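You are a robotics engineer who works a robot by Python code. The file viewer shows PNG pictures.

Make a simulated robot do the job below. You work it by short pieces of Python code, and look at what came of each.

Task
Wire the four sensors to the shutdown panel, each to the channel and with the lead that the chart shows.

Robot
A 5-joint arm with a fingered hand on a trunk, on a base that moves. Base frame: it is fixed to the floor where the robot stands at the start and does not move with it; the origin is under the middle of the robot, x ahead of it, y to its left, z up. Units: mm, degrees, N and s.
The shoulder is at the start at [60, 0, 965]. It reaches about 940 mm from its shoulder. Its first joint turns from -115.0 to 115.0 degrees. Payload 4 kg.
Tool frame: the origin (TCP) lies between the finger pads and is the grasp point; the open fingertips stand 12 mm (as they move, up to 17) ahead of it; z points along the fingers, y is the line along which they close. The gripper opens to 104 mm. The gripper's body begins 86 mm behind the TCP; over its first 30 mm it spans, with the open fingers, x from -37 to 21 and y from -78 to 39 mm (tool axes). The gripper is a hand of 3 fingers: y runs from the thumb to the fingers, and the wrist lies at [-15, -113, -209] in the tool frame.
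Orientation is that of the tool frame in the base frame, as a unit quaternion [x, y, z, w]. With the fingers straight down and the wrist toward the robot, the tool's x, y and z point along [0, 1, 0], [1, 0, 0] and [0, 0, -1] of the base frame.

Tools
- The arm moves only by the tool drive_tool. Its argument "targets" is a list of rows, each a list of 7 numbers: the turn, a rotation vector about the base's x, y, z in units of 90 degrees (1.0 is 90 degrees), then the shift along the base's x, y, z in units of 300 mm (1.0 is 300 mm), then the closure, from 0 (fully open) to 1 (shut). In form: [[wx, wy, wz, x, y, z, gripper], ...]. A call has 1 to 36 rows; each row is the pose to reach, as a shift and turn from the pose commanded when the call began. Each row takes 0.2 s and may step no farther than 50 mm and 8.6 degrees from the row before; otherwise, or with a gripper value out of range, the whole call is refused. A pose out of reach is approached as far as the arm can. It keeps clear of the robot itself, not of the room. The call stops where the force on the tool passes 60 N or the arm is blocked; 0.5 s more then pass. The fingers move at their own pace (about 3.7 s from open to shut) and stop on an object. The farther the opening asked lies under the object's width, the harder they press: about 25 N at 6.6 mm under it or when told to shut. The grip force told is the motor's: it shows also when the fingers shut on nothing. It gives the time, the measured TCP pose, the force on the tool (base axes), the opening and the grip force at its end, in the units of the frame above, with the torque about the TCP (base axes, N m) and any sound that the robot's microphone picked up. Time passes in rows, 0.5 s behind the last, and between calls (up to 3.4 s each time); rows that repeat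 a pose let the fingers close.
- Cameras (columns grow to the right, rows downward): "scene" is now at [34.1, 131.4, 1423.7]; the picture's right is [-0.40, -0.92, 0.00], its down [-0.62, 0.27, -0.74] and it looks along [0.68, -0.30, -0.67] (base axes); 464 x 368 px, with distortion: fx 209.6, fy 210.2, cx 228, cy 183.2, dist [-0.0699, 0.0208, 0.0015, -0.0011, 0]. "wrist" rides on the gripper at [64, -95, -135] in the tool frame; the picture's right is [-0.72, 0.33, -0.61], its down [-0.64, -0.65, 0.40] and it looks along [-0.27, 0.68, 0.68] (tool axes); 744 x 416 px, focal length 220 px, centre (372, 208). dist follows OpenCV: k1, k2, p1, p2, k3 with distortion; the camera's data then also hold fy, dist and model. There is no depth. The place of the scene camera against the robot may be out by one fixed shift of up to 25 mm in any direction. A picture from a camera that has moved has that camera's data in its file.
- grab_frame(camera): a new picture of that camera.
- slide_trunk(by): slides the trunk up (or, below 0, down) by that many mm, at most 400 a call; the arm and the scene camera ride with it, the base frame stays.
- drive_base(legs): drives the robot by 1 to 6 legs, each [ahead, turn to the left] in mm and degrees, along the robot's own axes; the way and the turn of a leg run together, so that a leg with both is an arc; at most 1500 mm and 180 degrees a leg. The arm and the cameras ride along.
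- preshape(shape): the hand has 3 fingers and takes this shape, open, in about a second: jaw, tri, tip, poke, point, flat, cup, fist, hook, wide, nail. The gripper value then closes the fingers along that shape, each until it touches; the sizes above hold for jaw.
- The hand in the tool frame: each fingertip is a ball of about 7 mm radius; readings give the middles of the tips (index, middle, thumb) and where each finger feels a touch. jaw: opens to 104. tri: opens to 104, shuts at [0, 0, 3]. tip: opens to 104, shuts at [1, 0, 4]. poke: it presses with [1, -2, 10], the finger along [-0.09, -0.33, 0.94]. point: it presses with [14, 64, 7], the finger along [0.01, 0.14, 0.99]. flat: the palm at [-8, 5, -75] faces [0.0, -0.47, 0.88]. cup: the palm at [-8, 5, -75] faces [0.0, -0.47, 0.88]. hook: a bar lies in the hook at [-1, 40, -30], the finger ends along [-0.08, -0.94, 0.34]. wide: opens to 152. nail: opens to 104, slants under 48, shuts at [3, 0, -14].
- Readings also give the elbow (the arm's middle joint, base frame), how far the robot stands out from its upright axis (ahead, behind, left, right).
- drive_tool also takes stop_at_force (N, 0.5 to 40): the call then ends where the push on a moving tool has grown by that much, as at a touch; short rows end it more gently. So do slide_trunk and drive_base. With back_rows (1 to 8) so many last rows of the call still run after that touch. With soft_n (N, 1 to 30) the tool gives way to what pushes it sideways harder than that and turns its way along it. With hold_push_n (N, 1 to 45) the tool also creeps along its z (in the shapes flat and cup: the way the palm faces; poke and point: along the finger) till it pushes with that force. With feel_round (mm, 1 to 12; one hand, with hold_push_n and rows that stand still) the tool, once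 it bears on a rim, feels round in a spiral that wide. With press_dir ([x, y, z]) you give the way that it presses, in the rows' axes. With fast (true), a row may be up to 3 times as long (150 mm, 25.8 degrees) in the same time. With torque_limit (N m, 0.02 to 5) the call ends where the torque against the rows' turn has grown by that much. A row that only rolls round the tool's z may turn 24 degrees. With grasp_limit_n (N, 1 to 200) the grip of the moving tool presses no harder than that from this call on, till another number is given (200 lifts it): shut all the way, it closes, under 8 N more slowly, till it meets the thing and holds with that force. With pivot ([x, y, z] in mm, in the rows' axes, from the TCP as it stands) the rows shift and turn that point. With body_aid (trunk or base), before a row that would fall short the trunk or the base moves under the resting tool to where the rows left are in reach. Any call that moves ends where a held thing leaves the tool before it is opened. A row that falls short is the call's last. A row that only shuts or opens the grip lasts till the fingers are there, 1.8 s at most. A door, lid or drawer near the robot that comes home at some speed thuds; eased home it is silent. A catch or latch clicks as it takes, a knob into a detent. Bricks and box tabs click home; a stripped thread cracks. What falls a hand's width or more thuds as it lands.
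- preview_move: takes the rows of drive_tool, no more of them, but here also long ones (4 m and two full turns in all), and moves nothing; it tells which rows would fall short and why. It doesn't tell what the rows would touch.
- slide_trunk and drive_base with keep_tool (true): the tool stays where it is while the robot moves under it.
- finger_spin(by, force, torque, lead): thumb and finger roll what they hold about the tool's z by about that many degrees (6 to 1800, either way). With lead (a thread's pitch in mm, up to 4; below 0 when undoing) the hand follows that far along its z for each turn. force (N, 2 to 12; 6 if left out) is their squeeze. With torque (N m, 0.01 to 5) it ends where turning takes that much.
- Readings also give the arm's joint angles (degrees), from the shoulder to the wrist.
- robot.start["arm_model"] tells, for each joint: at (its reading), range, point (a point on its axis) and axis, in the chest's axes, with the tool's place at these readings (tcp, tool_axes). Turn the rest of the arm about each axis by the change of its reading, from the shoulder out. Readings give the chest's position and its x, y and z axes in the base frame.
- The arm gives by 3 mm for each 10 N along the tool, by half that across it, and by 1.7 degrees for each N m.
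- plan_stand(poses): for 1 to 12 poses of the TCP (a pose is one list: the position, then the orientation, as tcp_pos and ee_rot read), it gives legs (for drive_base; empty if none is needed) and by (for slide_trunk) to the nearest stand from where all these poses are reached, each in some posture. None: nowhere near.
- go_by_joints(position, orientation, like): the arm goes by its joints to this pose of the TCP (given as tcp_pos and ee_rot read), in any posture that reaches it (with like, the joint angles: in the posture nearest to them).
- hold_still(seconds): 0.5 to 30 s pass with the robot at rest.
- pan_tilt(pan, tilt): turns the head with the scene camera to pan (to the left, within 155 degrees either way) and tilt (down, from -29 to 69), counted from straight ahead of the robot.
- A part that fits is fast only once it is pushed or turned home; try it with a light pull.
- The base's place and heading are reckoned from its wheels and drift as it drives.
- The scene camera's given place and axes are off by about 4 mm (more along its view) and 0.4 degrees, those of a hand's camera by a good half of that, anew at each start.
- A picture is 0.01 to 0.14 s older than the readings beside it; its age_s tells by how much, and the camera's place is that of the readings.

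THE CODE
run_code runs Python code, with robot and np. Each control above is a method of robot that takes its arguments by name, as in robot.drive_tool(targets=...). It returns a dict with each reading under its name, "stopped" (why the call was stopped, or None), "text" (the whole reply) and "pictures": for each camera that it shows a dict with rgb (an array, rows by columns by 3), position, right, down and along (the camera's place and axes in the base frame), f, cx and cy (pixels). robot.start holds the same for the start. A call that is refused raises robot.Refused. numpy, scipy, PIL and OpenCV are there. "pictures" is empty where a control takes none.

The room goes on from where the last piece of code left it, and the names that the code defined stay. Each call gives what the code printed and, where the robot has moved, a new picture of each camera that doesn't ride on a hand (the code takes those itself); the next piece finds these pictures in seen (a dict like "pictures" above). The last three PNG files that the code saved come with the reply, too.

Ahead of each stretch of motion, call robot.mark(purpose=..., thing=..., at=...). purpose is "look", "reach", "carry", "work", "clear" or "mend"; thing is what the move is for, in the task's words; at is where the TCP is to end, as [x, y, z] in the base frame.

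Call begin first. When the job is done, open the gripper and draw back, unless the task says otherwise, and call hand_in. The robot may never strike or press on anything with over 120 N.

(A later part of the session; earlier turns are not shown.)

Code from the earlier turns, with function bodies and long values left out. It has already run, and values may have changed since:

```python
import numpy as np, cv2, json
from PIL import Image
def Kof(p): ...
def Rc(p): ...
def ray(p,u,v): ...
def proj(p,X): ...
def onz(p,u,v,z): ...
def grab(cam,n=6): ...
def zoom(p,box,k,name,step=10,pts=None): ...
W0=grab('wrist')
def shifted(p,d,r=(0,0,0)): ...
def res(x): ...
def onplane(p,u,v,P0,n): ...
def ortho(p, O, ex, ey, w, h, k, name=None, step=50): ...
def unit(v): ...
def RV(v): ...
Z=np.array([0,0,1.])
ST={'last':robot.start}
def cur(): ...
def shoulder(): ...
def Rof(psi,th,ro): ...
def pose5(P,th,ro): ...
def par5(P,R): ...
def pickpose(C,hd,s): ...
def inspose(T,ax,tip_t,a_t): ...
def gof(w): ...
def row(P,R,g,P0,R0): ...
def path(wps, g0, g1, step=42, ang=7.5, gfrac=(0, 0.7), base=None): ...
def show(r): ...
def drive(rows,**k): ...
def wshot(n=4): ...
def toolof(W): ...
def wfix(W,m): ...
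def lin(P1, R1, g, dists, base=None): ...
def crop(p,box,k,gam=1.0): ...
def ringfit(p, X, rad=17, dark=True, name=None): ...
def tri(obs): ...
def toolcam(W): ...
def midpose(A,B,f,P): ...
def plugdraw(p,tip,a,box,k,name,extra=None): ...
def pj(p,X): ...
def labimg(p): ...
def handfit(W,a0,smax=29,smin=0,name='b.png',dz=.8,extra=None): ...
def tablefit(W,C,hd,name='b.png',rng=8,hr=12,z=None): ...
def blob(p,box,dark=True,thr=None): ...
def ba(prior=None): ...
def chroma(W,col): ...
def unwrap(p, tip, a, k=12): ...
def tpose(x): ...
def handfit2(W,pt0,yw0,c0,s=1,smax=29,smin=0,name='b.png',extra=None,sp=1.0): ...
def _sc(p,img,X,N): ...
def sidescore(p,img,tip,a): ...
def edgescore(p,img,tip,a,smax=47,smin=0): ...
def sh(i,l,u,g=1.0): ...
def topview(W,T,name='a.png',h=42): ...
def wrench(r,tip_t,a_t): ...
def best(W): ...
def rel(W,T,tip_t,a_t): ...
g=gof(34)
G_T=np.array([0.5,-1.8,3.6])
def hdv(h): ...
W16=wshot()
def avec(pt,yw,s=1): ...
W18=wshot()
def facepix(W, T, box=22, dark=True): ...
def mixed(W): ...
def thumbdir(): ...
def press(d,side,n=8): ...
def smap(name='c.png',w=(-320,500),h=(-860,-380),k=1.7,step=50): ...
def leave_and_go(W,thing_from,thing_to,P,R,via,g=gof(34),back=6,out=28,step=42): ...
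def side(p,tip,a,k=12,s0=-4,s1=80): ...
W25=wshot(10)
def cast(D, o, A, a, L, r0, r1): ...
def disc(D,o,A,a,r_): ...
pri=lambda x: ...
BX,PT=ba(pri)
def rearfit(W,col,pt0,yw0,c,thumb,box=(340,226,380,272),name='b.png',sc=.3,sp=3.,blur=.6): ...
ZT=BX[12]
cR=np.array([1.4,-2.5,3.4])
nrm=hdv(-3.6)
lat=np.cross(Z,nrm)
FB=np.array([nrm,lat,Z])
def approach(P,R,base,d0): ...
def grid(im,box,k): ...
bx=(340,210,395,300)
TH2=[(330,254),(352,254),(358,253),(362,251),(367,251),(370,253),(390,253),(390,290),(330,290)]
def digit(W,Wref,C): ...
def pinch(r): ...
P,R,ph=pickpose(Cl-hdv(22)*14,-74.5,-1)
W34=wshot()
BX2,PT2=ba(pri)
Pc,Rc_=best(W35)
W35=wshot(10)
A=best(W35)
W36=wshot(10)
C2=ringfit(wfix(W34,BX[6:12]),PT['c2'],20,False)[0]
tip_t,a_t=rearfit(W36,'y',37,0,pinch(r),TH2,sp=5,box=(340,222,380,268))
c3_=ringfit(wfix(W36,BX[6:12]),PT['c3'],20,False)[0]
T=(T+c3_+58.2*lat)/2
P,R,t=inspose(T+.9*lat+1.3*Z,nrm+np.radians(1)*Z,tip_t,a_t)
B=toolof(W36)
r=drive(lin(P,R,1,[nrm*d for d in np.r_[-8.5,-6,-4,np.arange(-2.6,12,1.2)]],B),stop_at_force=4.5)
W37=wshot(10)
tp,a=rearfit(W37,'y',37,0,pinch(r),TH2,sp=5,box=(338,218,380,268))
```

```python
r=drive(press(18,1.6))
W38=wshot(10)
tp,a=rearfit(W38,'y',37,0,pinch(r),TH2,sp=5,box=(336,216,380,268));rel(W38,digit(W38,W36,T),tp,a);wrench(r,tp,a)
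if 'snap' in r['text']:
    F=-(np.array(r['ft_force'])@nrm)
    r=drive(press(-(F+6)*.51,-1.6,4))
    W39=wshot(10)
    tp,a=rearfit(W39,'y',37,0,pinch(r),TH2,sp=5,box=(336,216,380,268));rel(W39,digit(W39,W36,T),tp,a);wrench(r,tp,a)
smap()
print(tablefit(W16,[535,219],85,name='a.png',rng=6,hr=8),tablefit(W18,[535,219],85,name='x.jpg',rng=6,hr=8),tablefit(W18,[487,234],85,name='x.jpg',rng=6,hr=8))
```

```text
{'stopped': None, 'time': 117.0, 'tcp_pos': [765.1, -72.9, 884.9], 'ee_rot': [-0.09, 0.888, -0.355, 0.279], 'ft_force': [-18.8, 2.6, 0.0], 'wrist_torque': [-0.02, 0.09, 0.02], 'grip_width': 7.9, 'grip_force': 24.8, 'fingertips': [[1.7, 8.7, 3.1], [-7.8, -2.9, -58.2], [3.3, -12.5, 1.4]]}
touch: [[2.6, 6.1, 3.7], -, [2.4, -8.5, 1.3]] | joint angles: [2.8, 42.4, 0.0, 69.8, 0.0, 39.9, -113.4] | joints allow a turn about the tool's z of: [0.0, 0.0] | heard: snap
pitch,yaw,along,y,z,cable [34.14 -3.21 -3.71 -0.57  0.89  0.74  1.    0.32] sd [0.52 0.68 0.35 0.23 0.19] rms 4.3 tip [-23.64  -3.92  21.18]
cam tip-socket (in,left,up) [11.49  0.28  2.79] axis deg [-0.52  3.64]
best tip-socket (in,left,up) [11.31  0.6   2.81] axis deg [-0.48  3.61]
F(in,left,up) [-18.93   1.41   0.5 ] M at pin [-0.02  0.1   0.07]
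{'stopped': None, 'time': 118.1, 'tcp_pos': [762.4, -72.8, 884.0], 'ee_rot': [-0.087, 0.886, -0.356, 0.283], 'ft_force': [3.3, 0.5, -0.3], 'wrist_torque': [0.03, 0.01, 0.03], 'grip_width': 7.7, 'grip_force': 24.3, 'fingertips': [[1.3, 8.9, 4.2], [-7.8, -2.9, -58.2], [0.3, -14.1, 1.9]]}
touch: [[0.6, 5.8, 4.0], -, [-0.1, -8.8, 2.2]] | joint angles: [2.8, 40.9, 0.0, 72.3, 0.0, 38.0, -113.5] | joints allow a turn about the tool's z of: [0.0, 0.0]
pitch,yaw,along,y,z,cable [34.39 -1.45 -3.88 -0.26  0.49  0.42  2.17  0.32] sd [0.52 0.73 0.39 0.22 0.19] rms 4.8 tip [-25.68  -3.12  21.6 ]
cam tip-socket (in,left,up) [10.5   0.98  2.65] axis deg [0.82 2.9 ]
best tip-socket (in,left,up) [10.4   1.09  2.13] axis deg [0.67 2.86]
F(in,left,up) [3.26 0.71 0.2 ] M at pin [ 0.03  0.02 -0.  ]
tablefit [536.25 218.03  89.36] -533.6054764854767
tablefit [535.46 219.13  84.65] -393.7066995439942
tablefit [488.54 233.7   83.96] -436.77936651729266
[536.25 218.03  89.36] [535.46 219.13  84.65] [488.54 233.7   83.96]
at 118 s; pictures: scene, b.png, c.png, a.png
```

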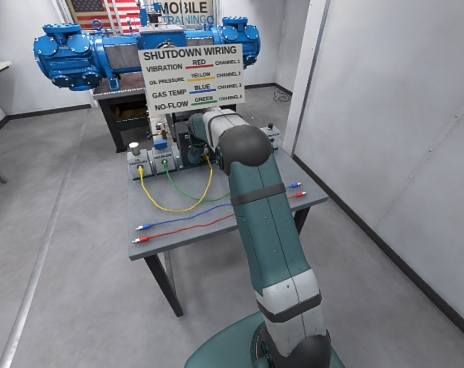

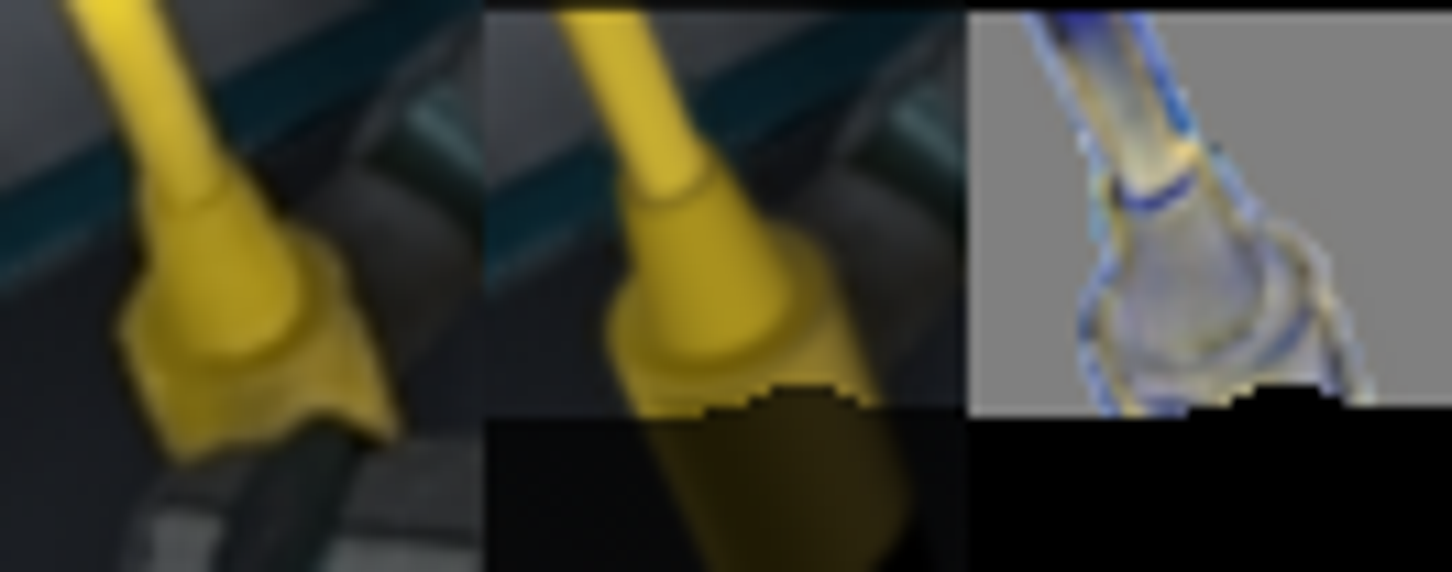

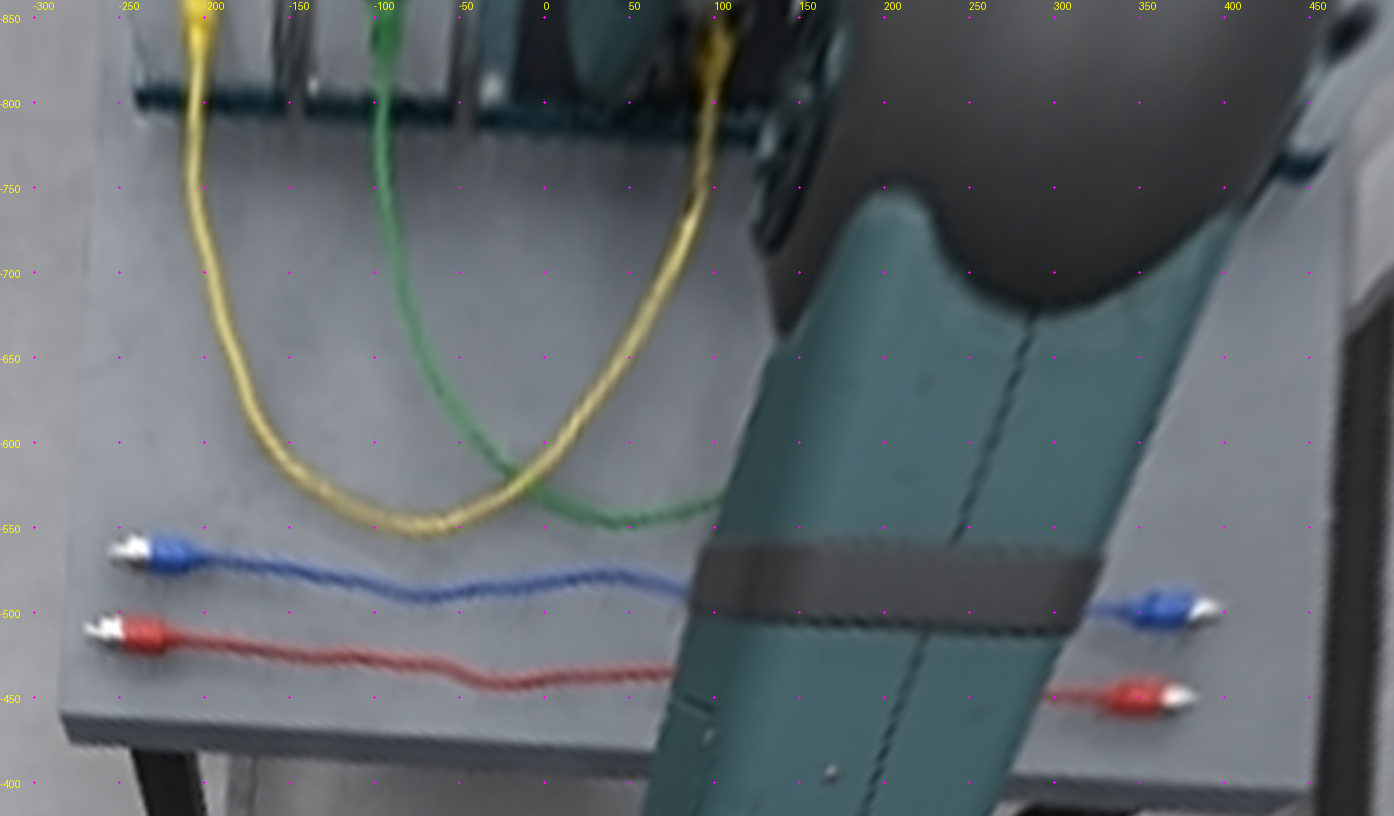

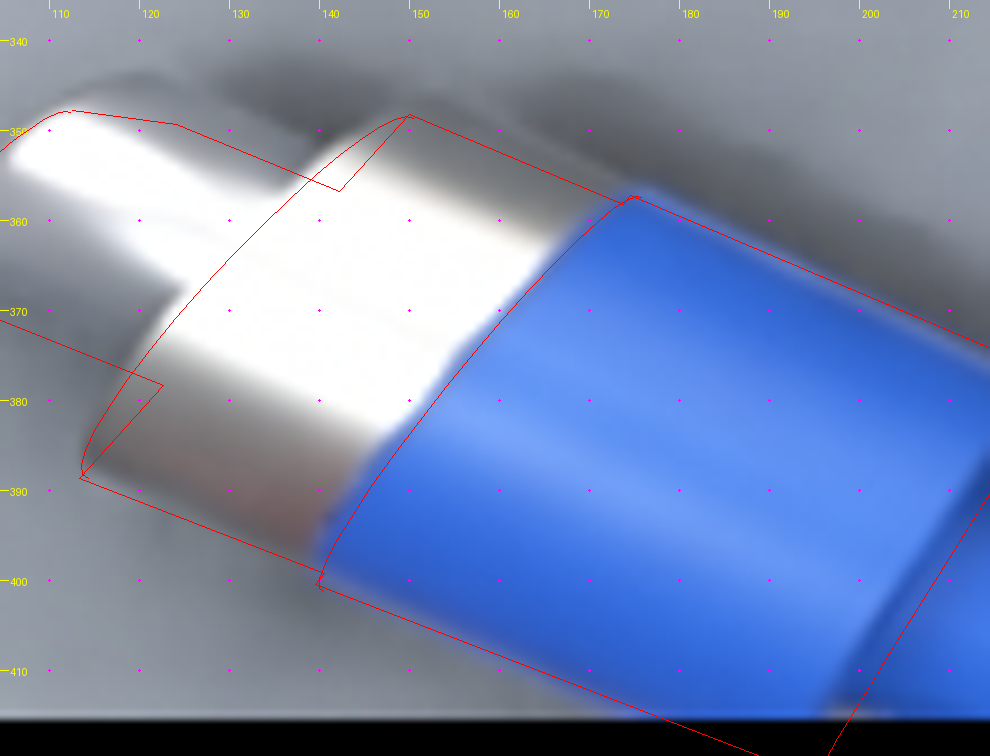

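```python
xb=tablefit(W0,[500,-364],-91,name='x.jpg',rng=4,hr=4);print(PT['blue'])
P,R,ph=pickpose(np.array([*PT['blue'][:2],829.6])-1*hdv(-91.5),-91.5,-1);print(P,ph)
def leave_down(W,thing_from,thing_to,P,R,via,back=0,out=34,step=30):
    P0,R0_=best(W);Pw=P0-R0_[:,2]*out-nrm*back+Z*3
    robot.mark(purpose='clear',thing=thing_from,at=Pw.round().tolist())
    gg=ST.get('gopen',g)
    r=drive([sh(1.2,0,0,gg)]+[row(P0+(Pw-P0)*f,pose5(P0+(Pw-P0)*f,*par5(P0,R0_)[1:3]),gg,P0,R0_) for f in(.08,.3,.7,1)])
    assert not r['stopped']
    Wl=wshot();A=best(Wl);ST['Wl']=Wl
    robot.mark(purpose='reach',thing=thing_to,at=P.round().tolist())
    rows=path([midpose(A,(P,R),f,X) for f,X in via]+[(P+[0,0,30],R),(P+[0,0,3],R)],gg,g,step=step,ang=7.8,base=A,gfrac=(.3,.7))
    return drive(rows+[row(P,R,g,*A)])
r=leave_down(W39,'yellow lead at channel 2','blue lead, right plug',P,R,[(.35,[650,-150,925])])
Image.fromarray(ST['Wl']['rgb']).resize((1488,832),Image.BICUBIC).save('c.png')
W40=wshot(8);print(best(W40)[0])
Image.fromarray(W40['rgb']).resize((1488,832),Image.BICUBIC).save('a.png')
def openfit(W,col,ph):
    # the plug on the table between the open tips (pin along -x)
    Pc,Rc_=best(W);c=np.array([.5,-2,3.6]);c=c+Rc_.T@Z*(ZT+8-(Pc+Rc_@c)[2]);p=toolcam(W)
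    tp,a=rearfit(W,col,ph,0,c,[(330,268),(390,266),(390,290),(330,290)],box=(338,220,384,270),sp=.3,sc=1.5)
    m=tp-45*a;d=unit(m-p['position']);m=m+d*(ZT+8-(Pc+Rc_@m)[2])/(Rc_@d)[2]
    print('pinch at s=',45-(G_T-m)@a,'plug y',(m+9*a)[1]);return 45-(G_T-m)@a,(m+9*a)[1]
openfit(W40,'b',ph)
```

```text
tablefit [ 501.53 -362.    -93.49] -339.29928242236076
[ 502.37 -363.56  828.09]
[ 504.24 -361.05  832.89] 33.22076039481974
{'stopped': None, 'time': 119.5, 'tcp_pos': [741.0, -52.9, 905.7], 'ee_rot': [-0.099, 0.884, -0.352, 0.29], 'ft_force': [0.1, 0.6, 0.8], 'wrist_torque': [-0.02, 0.01, 0.02], 'grip_width': 37.3, 'grip_force': 0.1, 'fingertips': [[-0.4, 24.6, 3.6], [-9.0, -3.8, -48.5], [0.2, -26.0, 2.8]]}
joint angles: [1.3, 35.6, 0.0, 77.8, 0.0, 37.7, -113.4] | joints allow a turn about the tool's z of: [0.0, 0.0]
{'stopped': None, 'time': 123.4, 'tcp_pos': [503.4, -360.4, 832.8], 'ee_rot': [0.686, 0.671, -0.204, 0.195], 'ft_force': [0.0, 1.0, -0.4], 'wrist_torque': [-0.01, 0.01, 0.01], 'grip_width': 37.0, 'grip_force': 0.0, 'fingertips': [[0.1, 24.1, 4.5], [-8.7, -3.8, -46.5], [0.2, -26.0, 2.8]]}
joint angles: [37.4, 22.5, 0.0, 117.3, 0.0, -7.3, -47.4] | joints allow a turn about the tool's z of: [0.0, 0.0]
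[ 504.02 -360.03  832.97]
pitch,yaw,along,y,z,cable [33.31 -1.44  1.64  1.23  1.52 -1.93  2.71  0.11] sd [0.28 0.68 0.68 0.54 0.46] rms 3.0 tip [-29.22  -1.71  26.91]
pinch at s= 35.55485796169347 plug y -2.4353430308821657
at 123 s; pictures: scene, c.png, a.png, b.png
```

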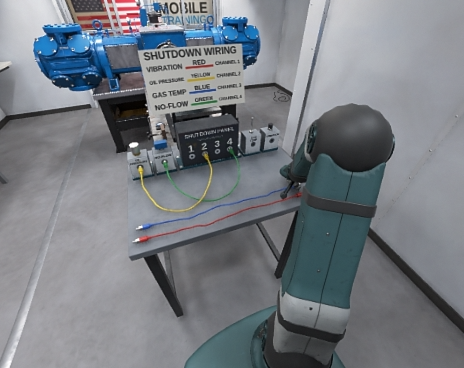

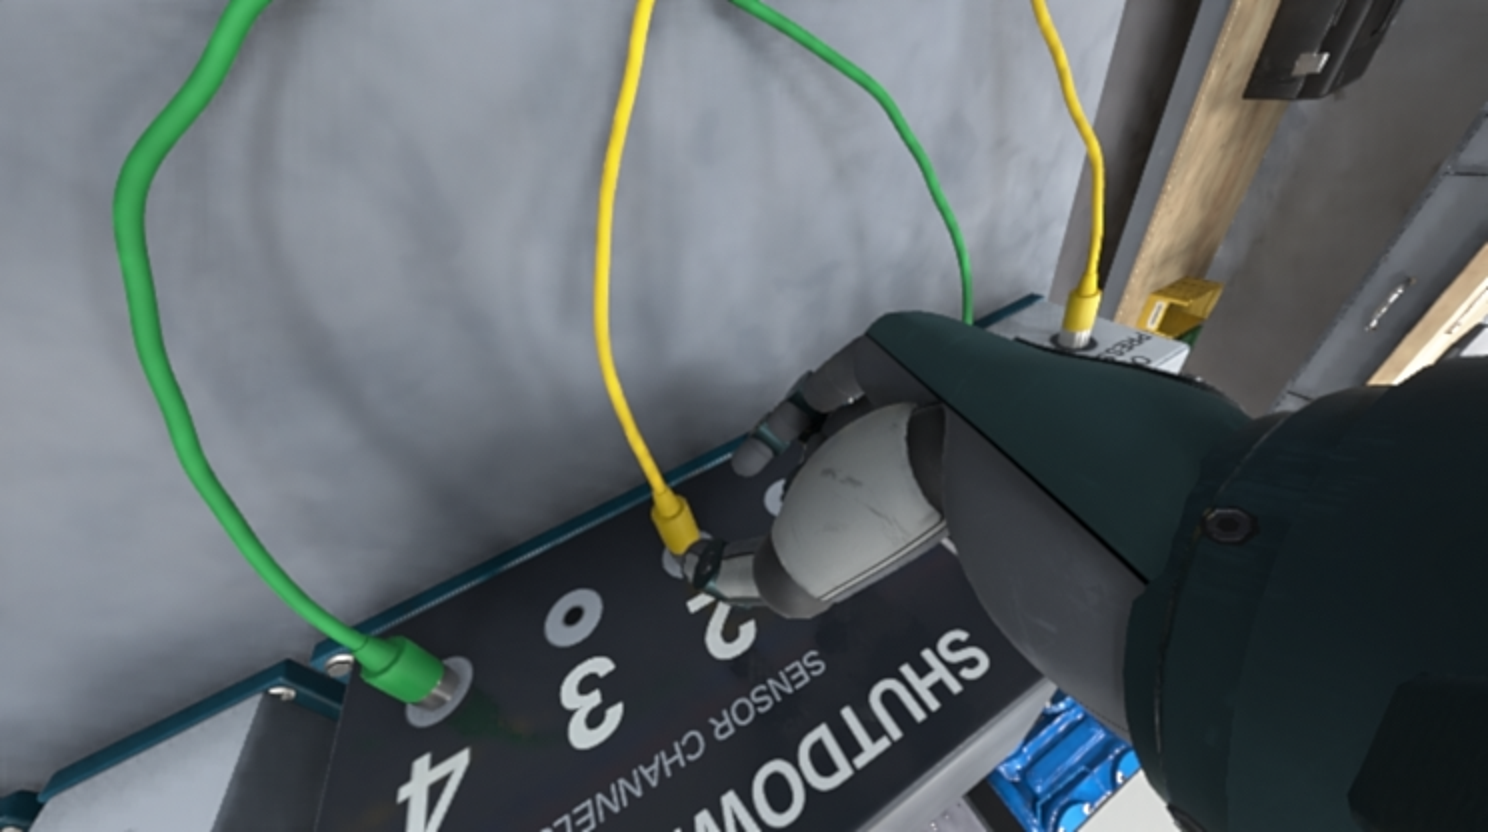

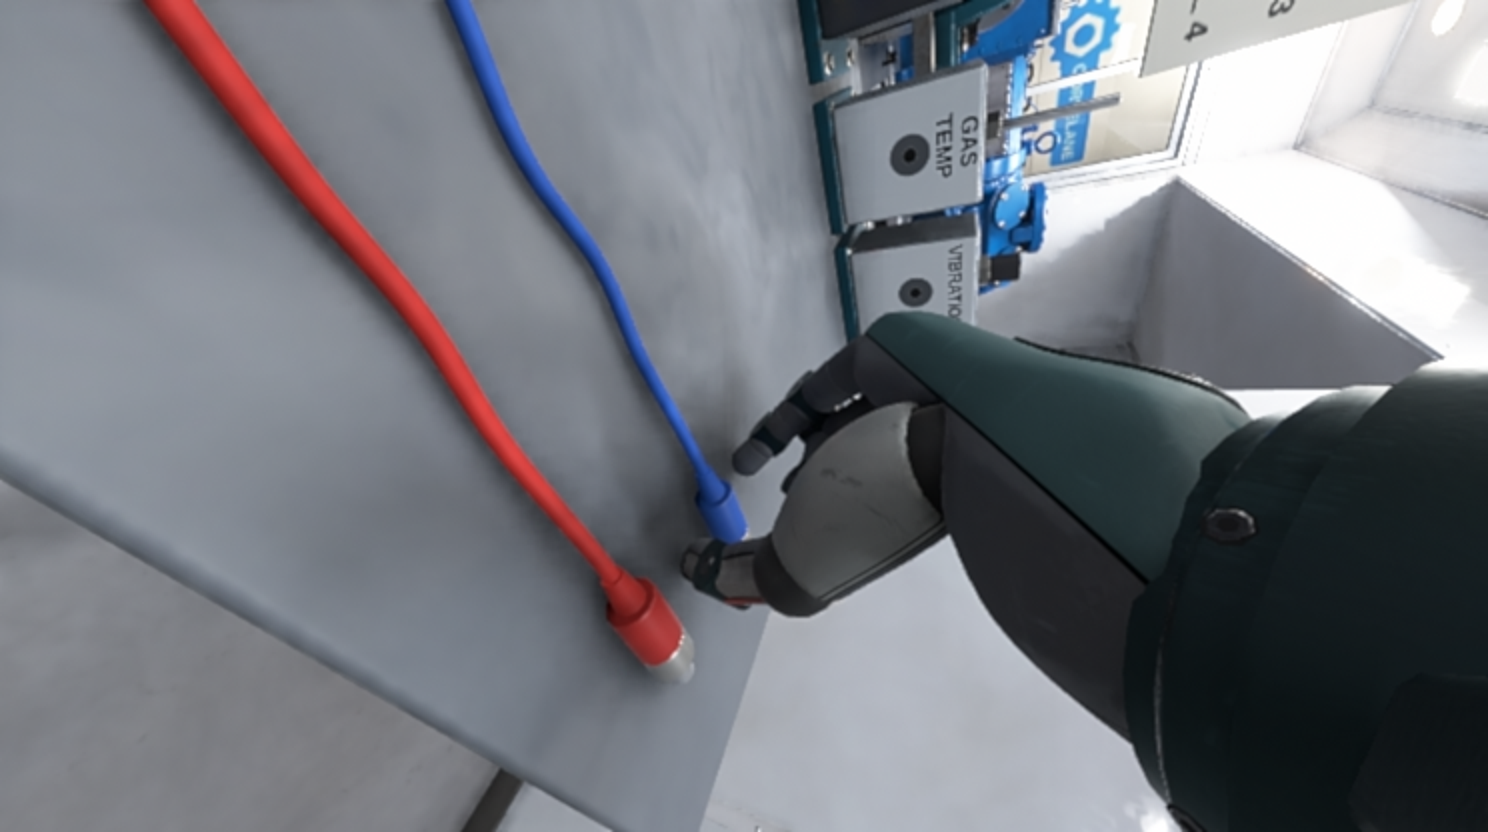

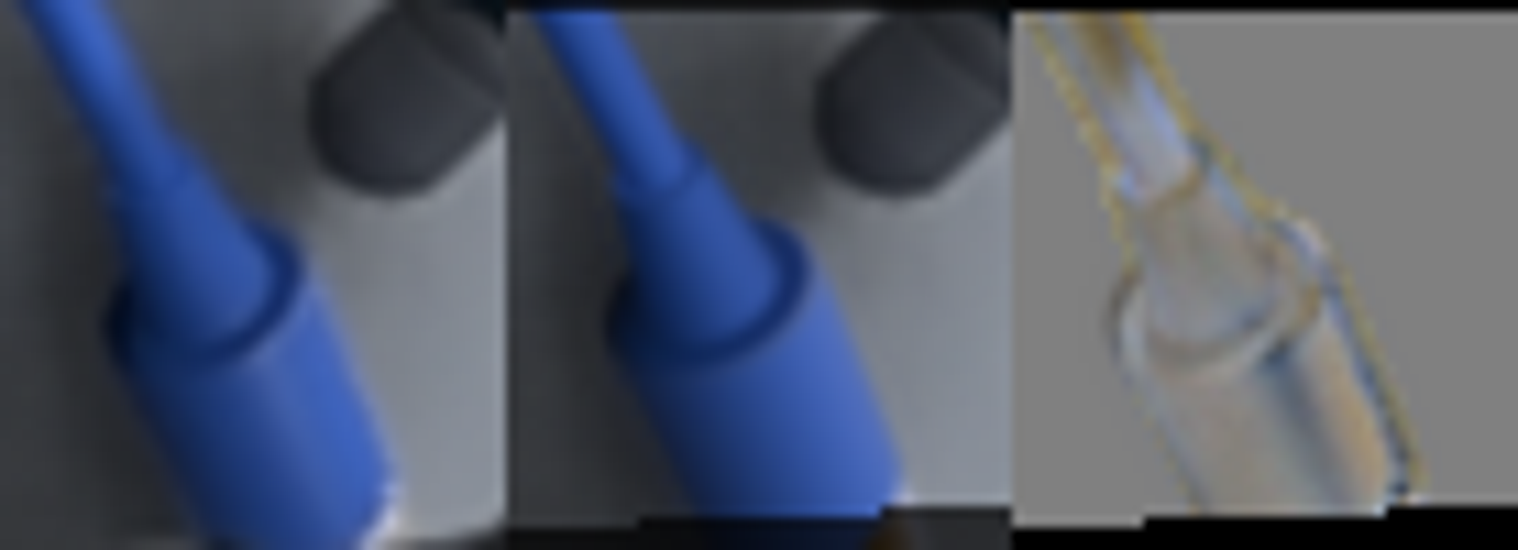

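```python
xr=tablefit(W40,[451,-348],-92,name='x.jpg',rng=4,hr=4)
r=drive([[0,0,0,0,0,-.9/300,1.0]]*2)
if r['grip_force']<5: r=drive([[0,0,0,0,0,0,1.0]])
assert r['grip_force']>8 and 5<r['grip_width']<13
W41=wshot(6)
a_t=avec(33,0,-1);tip_t=cR+36*a_t
T=PT['gas'].copy()
P,R,t=inspose(T-nrm*10,nrm,tip_t,a_t);print(t)
robot.mark(purpose='carry',thing='blue lead to the gas temp sensor',at=(P+nrm*10).round().tolist())
A=best(W41)
r=drive(path([midpose(A,(P,R),.05,A[0]+[10,6,32]),midpose(A,(P,R),.97,P-nrm*48+[0,-10,4]),(P,R)],1,1,step=24,ang=7,base=A))
W42=wshot(10)
Image.fromarray(W42['rgb']).resize((1488,832),Image.BICUBIC).save('a.png')
def label(W,Wref,C):
    a,b=[ortho(wfix(w,BX[6:12]),C,-lat,-Z,(-30,30),(-45,15),8).mean(2).astype(np.float32) for w in(Wref,W)]
    m=cv2.matchTemplate(b[:300],a[50:240,130:420],cv2.TM_CCOEFF_NORMED);j,i=np.unravel_index(m.argmax(),m.shape);print('match',m.max());return C-lat*(i-130)/8-Z*(j-50)/8
Cg=ringfit(wfix(W25,BX[6:12]),PT['gas'],20)[0];T=label(W42,W25,Cg);print(T,ringfit(wfix(W42,BX[6:12]),PT['vib'],20)[0]+PT['gas']-PT['vib'])
tip_t,a_t=rearfit(W42,'b',33,0,pinch(r),TH2,sp=5,box=(338,222,380,268));rel(W42,T,tip_t,a_t)
def faceview(W,T):
    im=ortho(wfix(W,BX[6:12]),T,-lat,-Z,(-30,30),(-65,25),10);cv2.circle(im,(300,650),127,(255,0,255),1);cv2.circle(im,(300,650),42,(255,0,255),1);return im
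Image.fromarray(np.hstack([grid(crop(W,bx,10,.55),bx,10) for W in(W41,W42)]+[faceview(W42,T)])).save('c.png')
```

```text
tablefit [ 450.87 -346.65  -92.41] -435.071320398736
{'stopped': None, 'time': 125.7, 'tcp_pos': [503.5, -359.9, 832.5], 'ee_rot': [0.685, 0.671, -0.205, 0.197], 'ft_force': [-0.2, 0.6, 1.0], 'wrist_torque': [-0.05, -0.06, -0.01], 'grip_width': 11.1, 'grip_force': 13.6, 'fingertips': [[1.6, 9.4, 3.7], [-8.8, -2.9, -54.1], [-0.9, -14.7, 1.1]]}
touch: [[1.8, 6.2, 3.7], -, [0.1, -8.8, 3.2]] | joint angles: [37.3, 22.5, 0.0, 117.4, 0.0, -7.6, -47.4] | joints allow a turn about the tool's z of: [0.0, 0.0]
51.1227578638503
{'stopped': None, 'time': 130.1, 'tcp_pos': [723.9, -305.8, 882.4], 'ee_rot': [-0.094, 0.867, -0.423, 0.245], 'ft_force': [0.0, 0.4, -0.6], 'wrist_torque': [0.03, 0.0, 0.0], 'grip_width': 10.5, 'grip_force': 11.3, 'fingertips': [[1.3, 10.1, 4.5], [-9.0, -2.7, -58.9], [0.0, -13.9, 1.7]]}
touch: [[1.1, 5.9, 3.8], -, [-1.0, -9.2, 2.8]] | joint angles: [21.9, 44.8, 0.0, 66.4, 0.0, 41.1, -131.6] | joints allow a turn about the tool's z of: [0.0, 0.0]
match 0.6019009
[ 770.48 -312.43  883.16] [ 770.48 -312.49  883.4 ]
pitch,yaw,along,y,z,cable [33.03 -2.53 -1.24 -0.41  0.47  2.47 -1.37  0.06] sd [1.34 1.68 0.6  0.25 0.23] rms 2.8 tip [-28.51  -3.72  22.53]
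cam tip-socket (in,left,up) [-10.25  -1.43   0.56] axis deg [-1.65  2.27]
best tip-socket (in,left,up) [-10.5   -1.37   0.39] axis deg [-1.66  2.27]
at 130 s; pictures: scene, a.png, b.png, c.png
```

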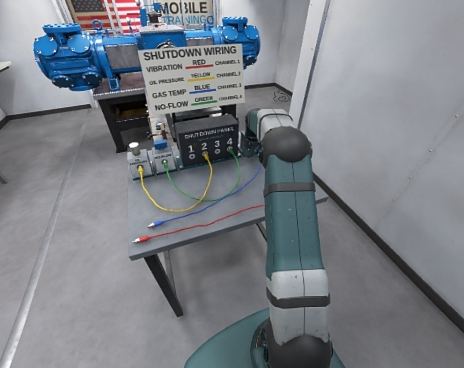

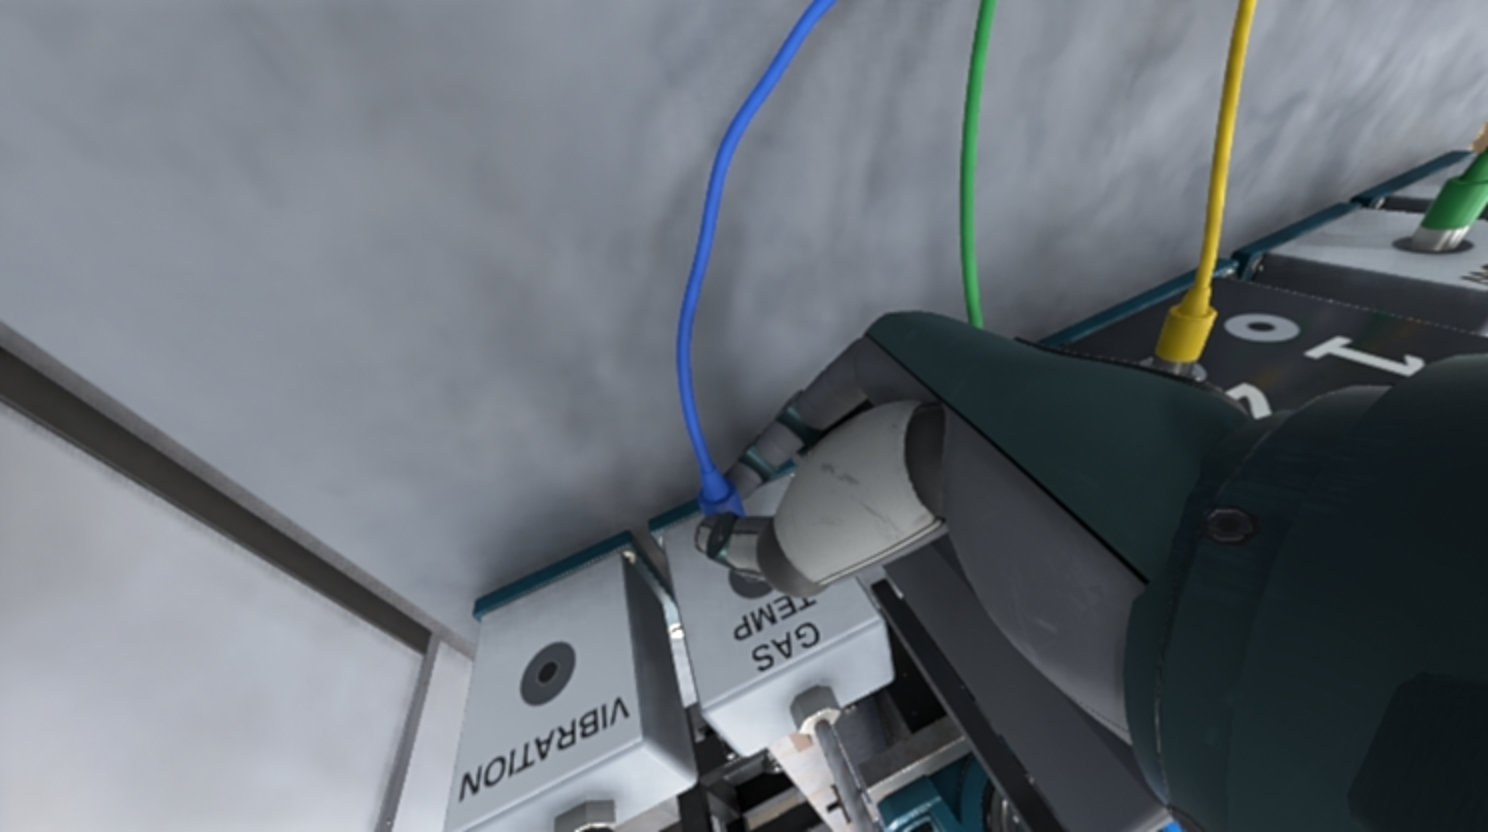

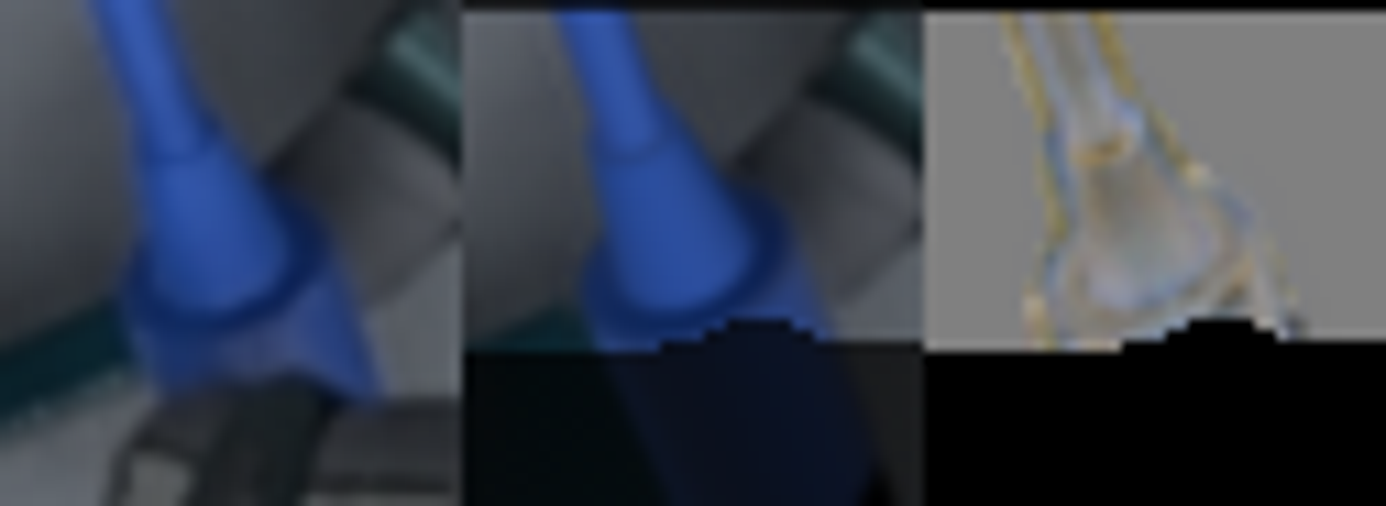

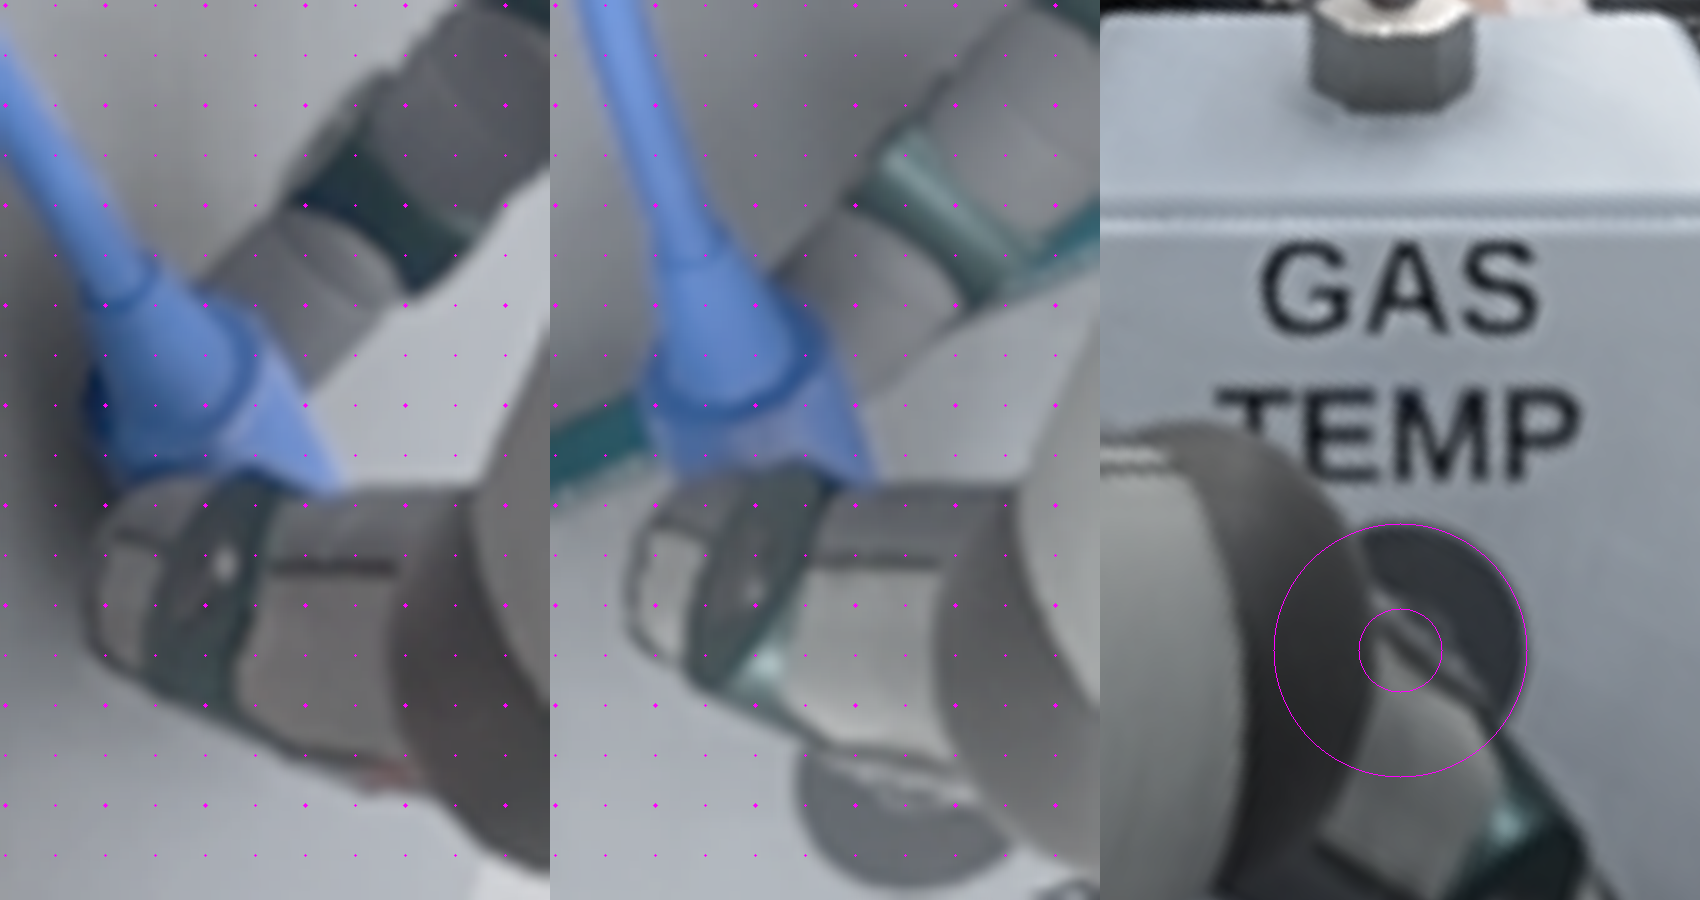

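```python
T=T+[0,0,.2]
P,R,t=inspose(T+1.1*lat+1.6*Z,nrm+np.radians(1.7)*Z+np.radians(.5)*lat,tip_t,a_t);B=toolof(W42);print(FB@(P-B[0]))
robot.mark(purpose='work',thing='blue lead into the gas temp sensor',at=(P+nrm*12).round().tolist())
r=drive(lin(P,R,1,[nrm*d for d in np.r_[-8,-6,-4,np.arange(-2.6,12,1.2)]],B),stop_at_force=4.5)
W43=wshot(10);T2=label(W43,W42,T)
tp,a=rearfit(W43,'b',33,0,pinch(r),TH2,sp=5,box=(338,218,380,268));rel(W43,T2,tp,a);wrench(r,tp,a)
Image.fromarray(np.hstack([grid(crop(W,bx,10,.55),bx,10) for W in(W42,W43)]+[faceview(W43,T2)])).save('c.png')
```

```text
[10.09  1.18  1.55]
{'stopped': "stopped in row 9: the force on the tool changed by as much as was asked; the commanded pose now lies on the row's line, as far along as the tool got", 'time': 132.4, 'tcp_pos': [734.5, -305.5, 884.6], 'ee_rot': [-0.114, 0.865, -0.423, 0.246], 'ft_force': [0.3, -0.4, -1.9], 'wrist_torque': [0.0, 0.01, -0.04], 'grip_width': 9.3, 'grip_force': 22.0, 'fingertips': [[1.1, 8.8, 4.3], [-9.0, -2.7, -58.9], [-0.6, -14.3, 2.3]]}
touch: [[0.5, 6.0, 3.8], -, [-0.4, -9.2, 2.9]] | joint angles: [21.5, 46.8, 0.0, 62.5, 0.0, 43.5, -133.6] | joints allow a turn about the tool's z of: [0.0, 0.0] | stopped in row 9: the force on the tool changed by as much as was asked; the commanded pose now lies on the row's line, as far along as the tool got
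match 0.9356514
pitch,yaw,along,y,z,cable [34.89  0.44 -1.91 -0.1   0.17  1.24 -0.15  0.15] sd [1.16 1.55 0.63 0.25 0.24] rms 3.1 tip [-27.72  -2.02  22.97]
cam tip-socket (in,left,up) [-0.22  1.49  0.69] axis deg [ 0.7  -1.96]
best tip-socket (in,left,up) [-0.34  2.12  0.7 ] axis deg [ 0.74 -1.97]
F(in,left,up) [ 0.32 -0.38 -1.4 ] M at pin [-0.01 -0.03 -0.03]
at 132 s; pictures: scene, b.png, c.png
```

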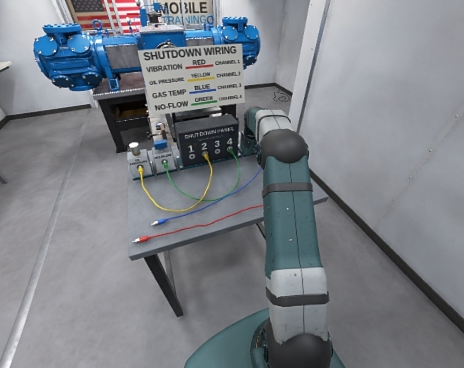

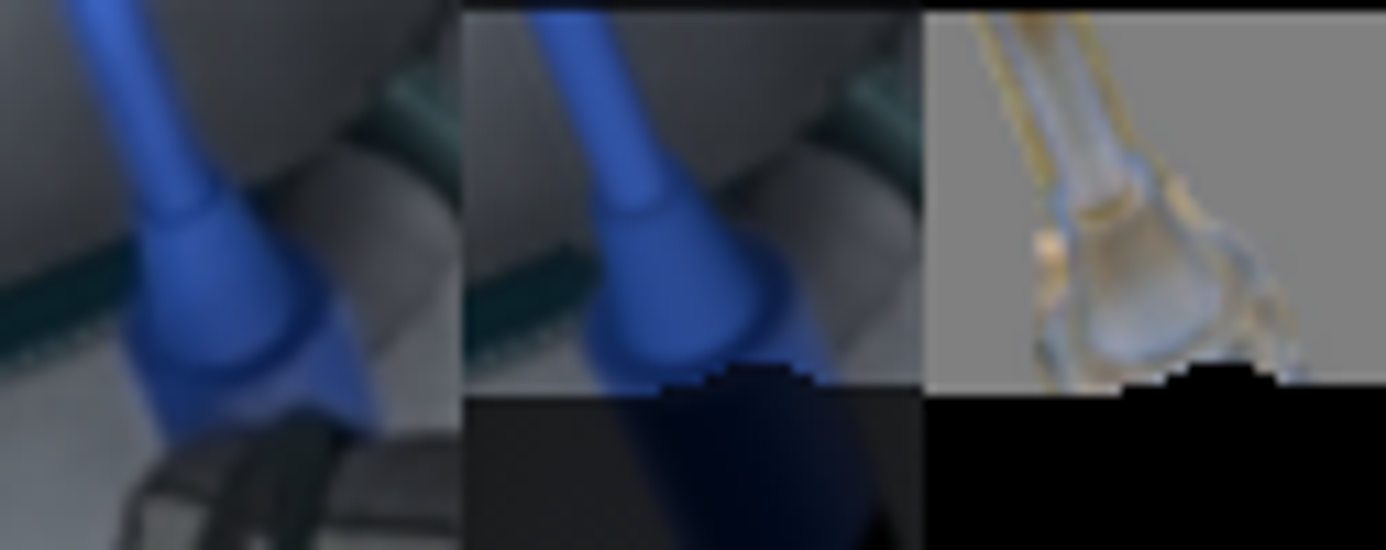

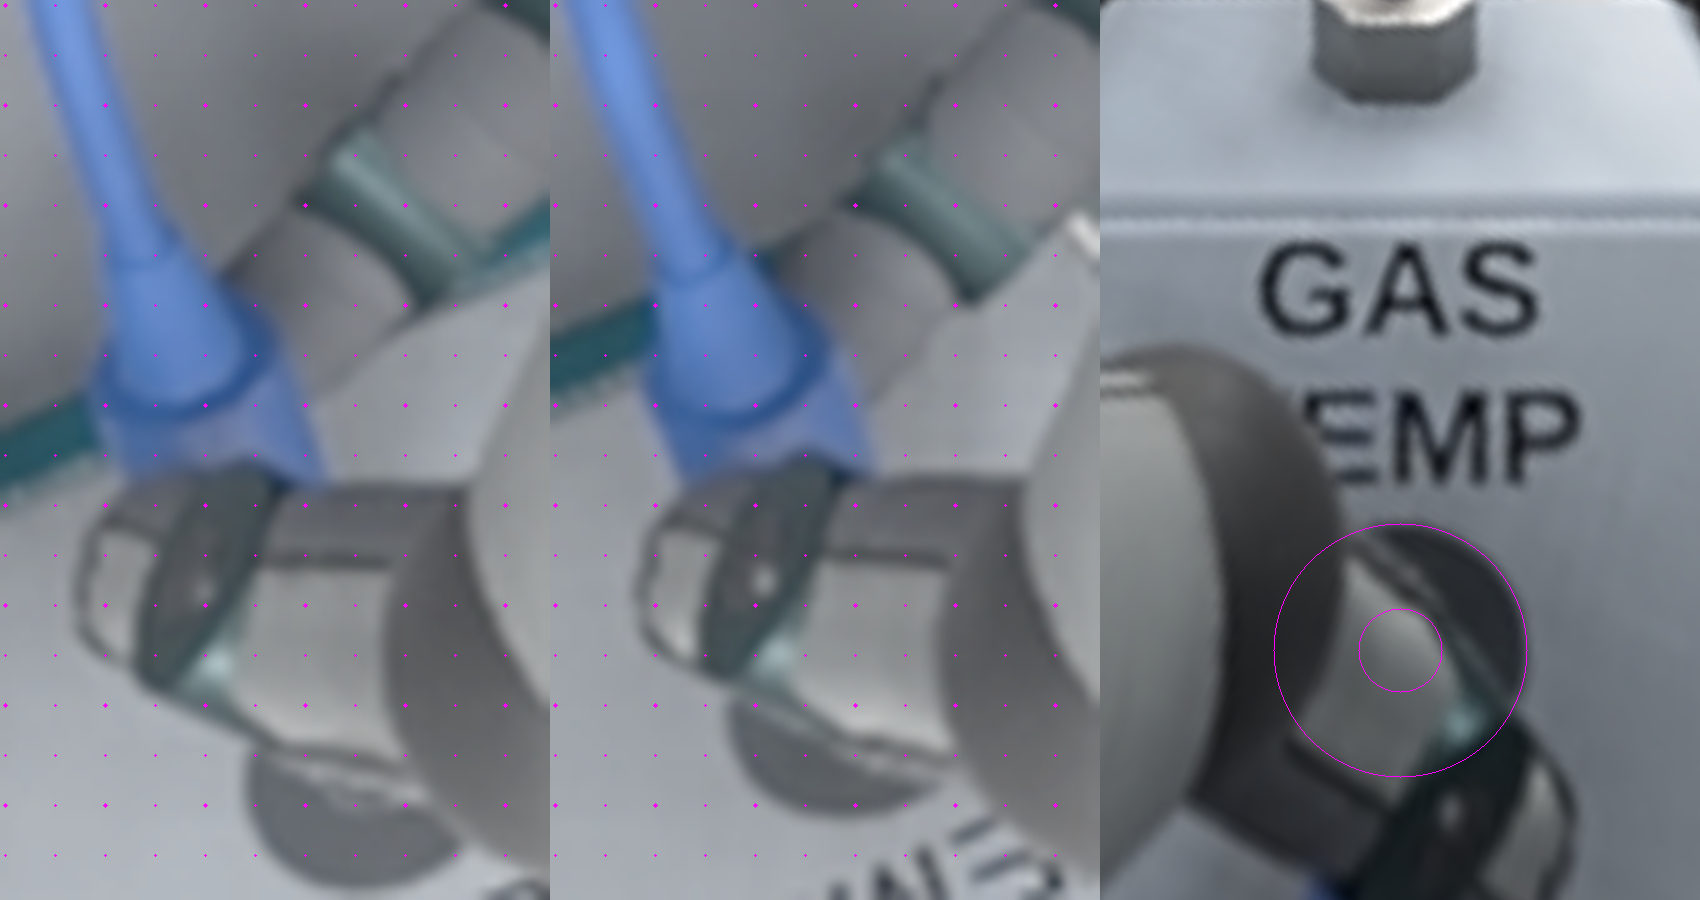

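```python
r=drive([sh(-.3,-.5,-.9),sh(-.3,-.9,-1.6)]+[sh(d,-.9,-1.6) for d in np.arange(.6,13,1.2)],stop_at_force=4.5)
W44=wshot(10);T2=label(W44,W42,T)
tp,a=rearfit(W44,'b',33,0,pinch(r),TH2,sp=5,box=(338,218,380,268));rel(W44,T2,tp,a);wrench(r,tp,a)
Image.fromarray(np.hstack([grid(crop(W,bx,10,.55),bx,10) for W in(W43,W44)]+[faceview(W44,T2)])).save('c.png')
```

```text
{'stopped': "stopped in row 9: the force on the tool changed by as much as was asked; the commanded pose now lies on the row's line, as far along as the tool got", 'time': 134.8, 'tcp_pos': [740.1, -304.9, 882.8], 'ee_rot': [-0.114, 0.865, -0.422, 0.247], 'ft_force': [-1.1, -0.1, -1.0], 'wrist_torque': [0.01, 0.02, 0.01], 'grip_width': 10.2, 'grip_force': 25.2, 'fingertips': [[1.1, 8.8, 4.3], [-9.2, -1.7, -59.2], [-0.2, -14.1, 1.9]]}
touch: [[0.2, 6.0, 2.4], -, [-0.5, -8.6, 2.1]] | joint angles: [21.5, 47.9, 0.0, 60.7, 0.0, 44.2, -133.6] | joints allow a turn about the tool's z of: [0.0, 0.0] | stopped in row 9: the force on the tool changed by as much as was asked; the commanded pose now lies on the row's line, as far along as the tool got
match 0.9167674
pitch,yaw,along,y,z,cable [31.93 -0.71 -2.27 -0.12  0.18  1.78 -0.59  0.2 ] sd [1.21 1.5  0.62 0.25 0.24] rms 3.3 tip [-28.37  -2.52  20.66]
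cam tip-socket (in,left,up) [3.44 2.38 1.23] axis deg [2.47 0.77]
best tip-socket (in,left,up) [3.89 3.92 1.06] axis deg [2.47 0.8 ]
F(in,left,up) [-1.09 -0.17 -0.5 ] M at pin [0.01 0.01 0.02]
at 135 s; pictures: scene, b.png, c.png
```

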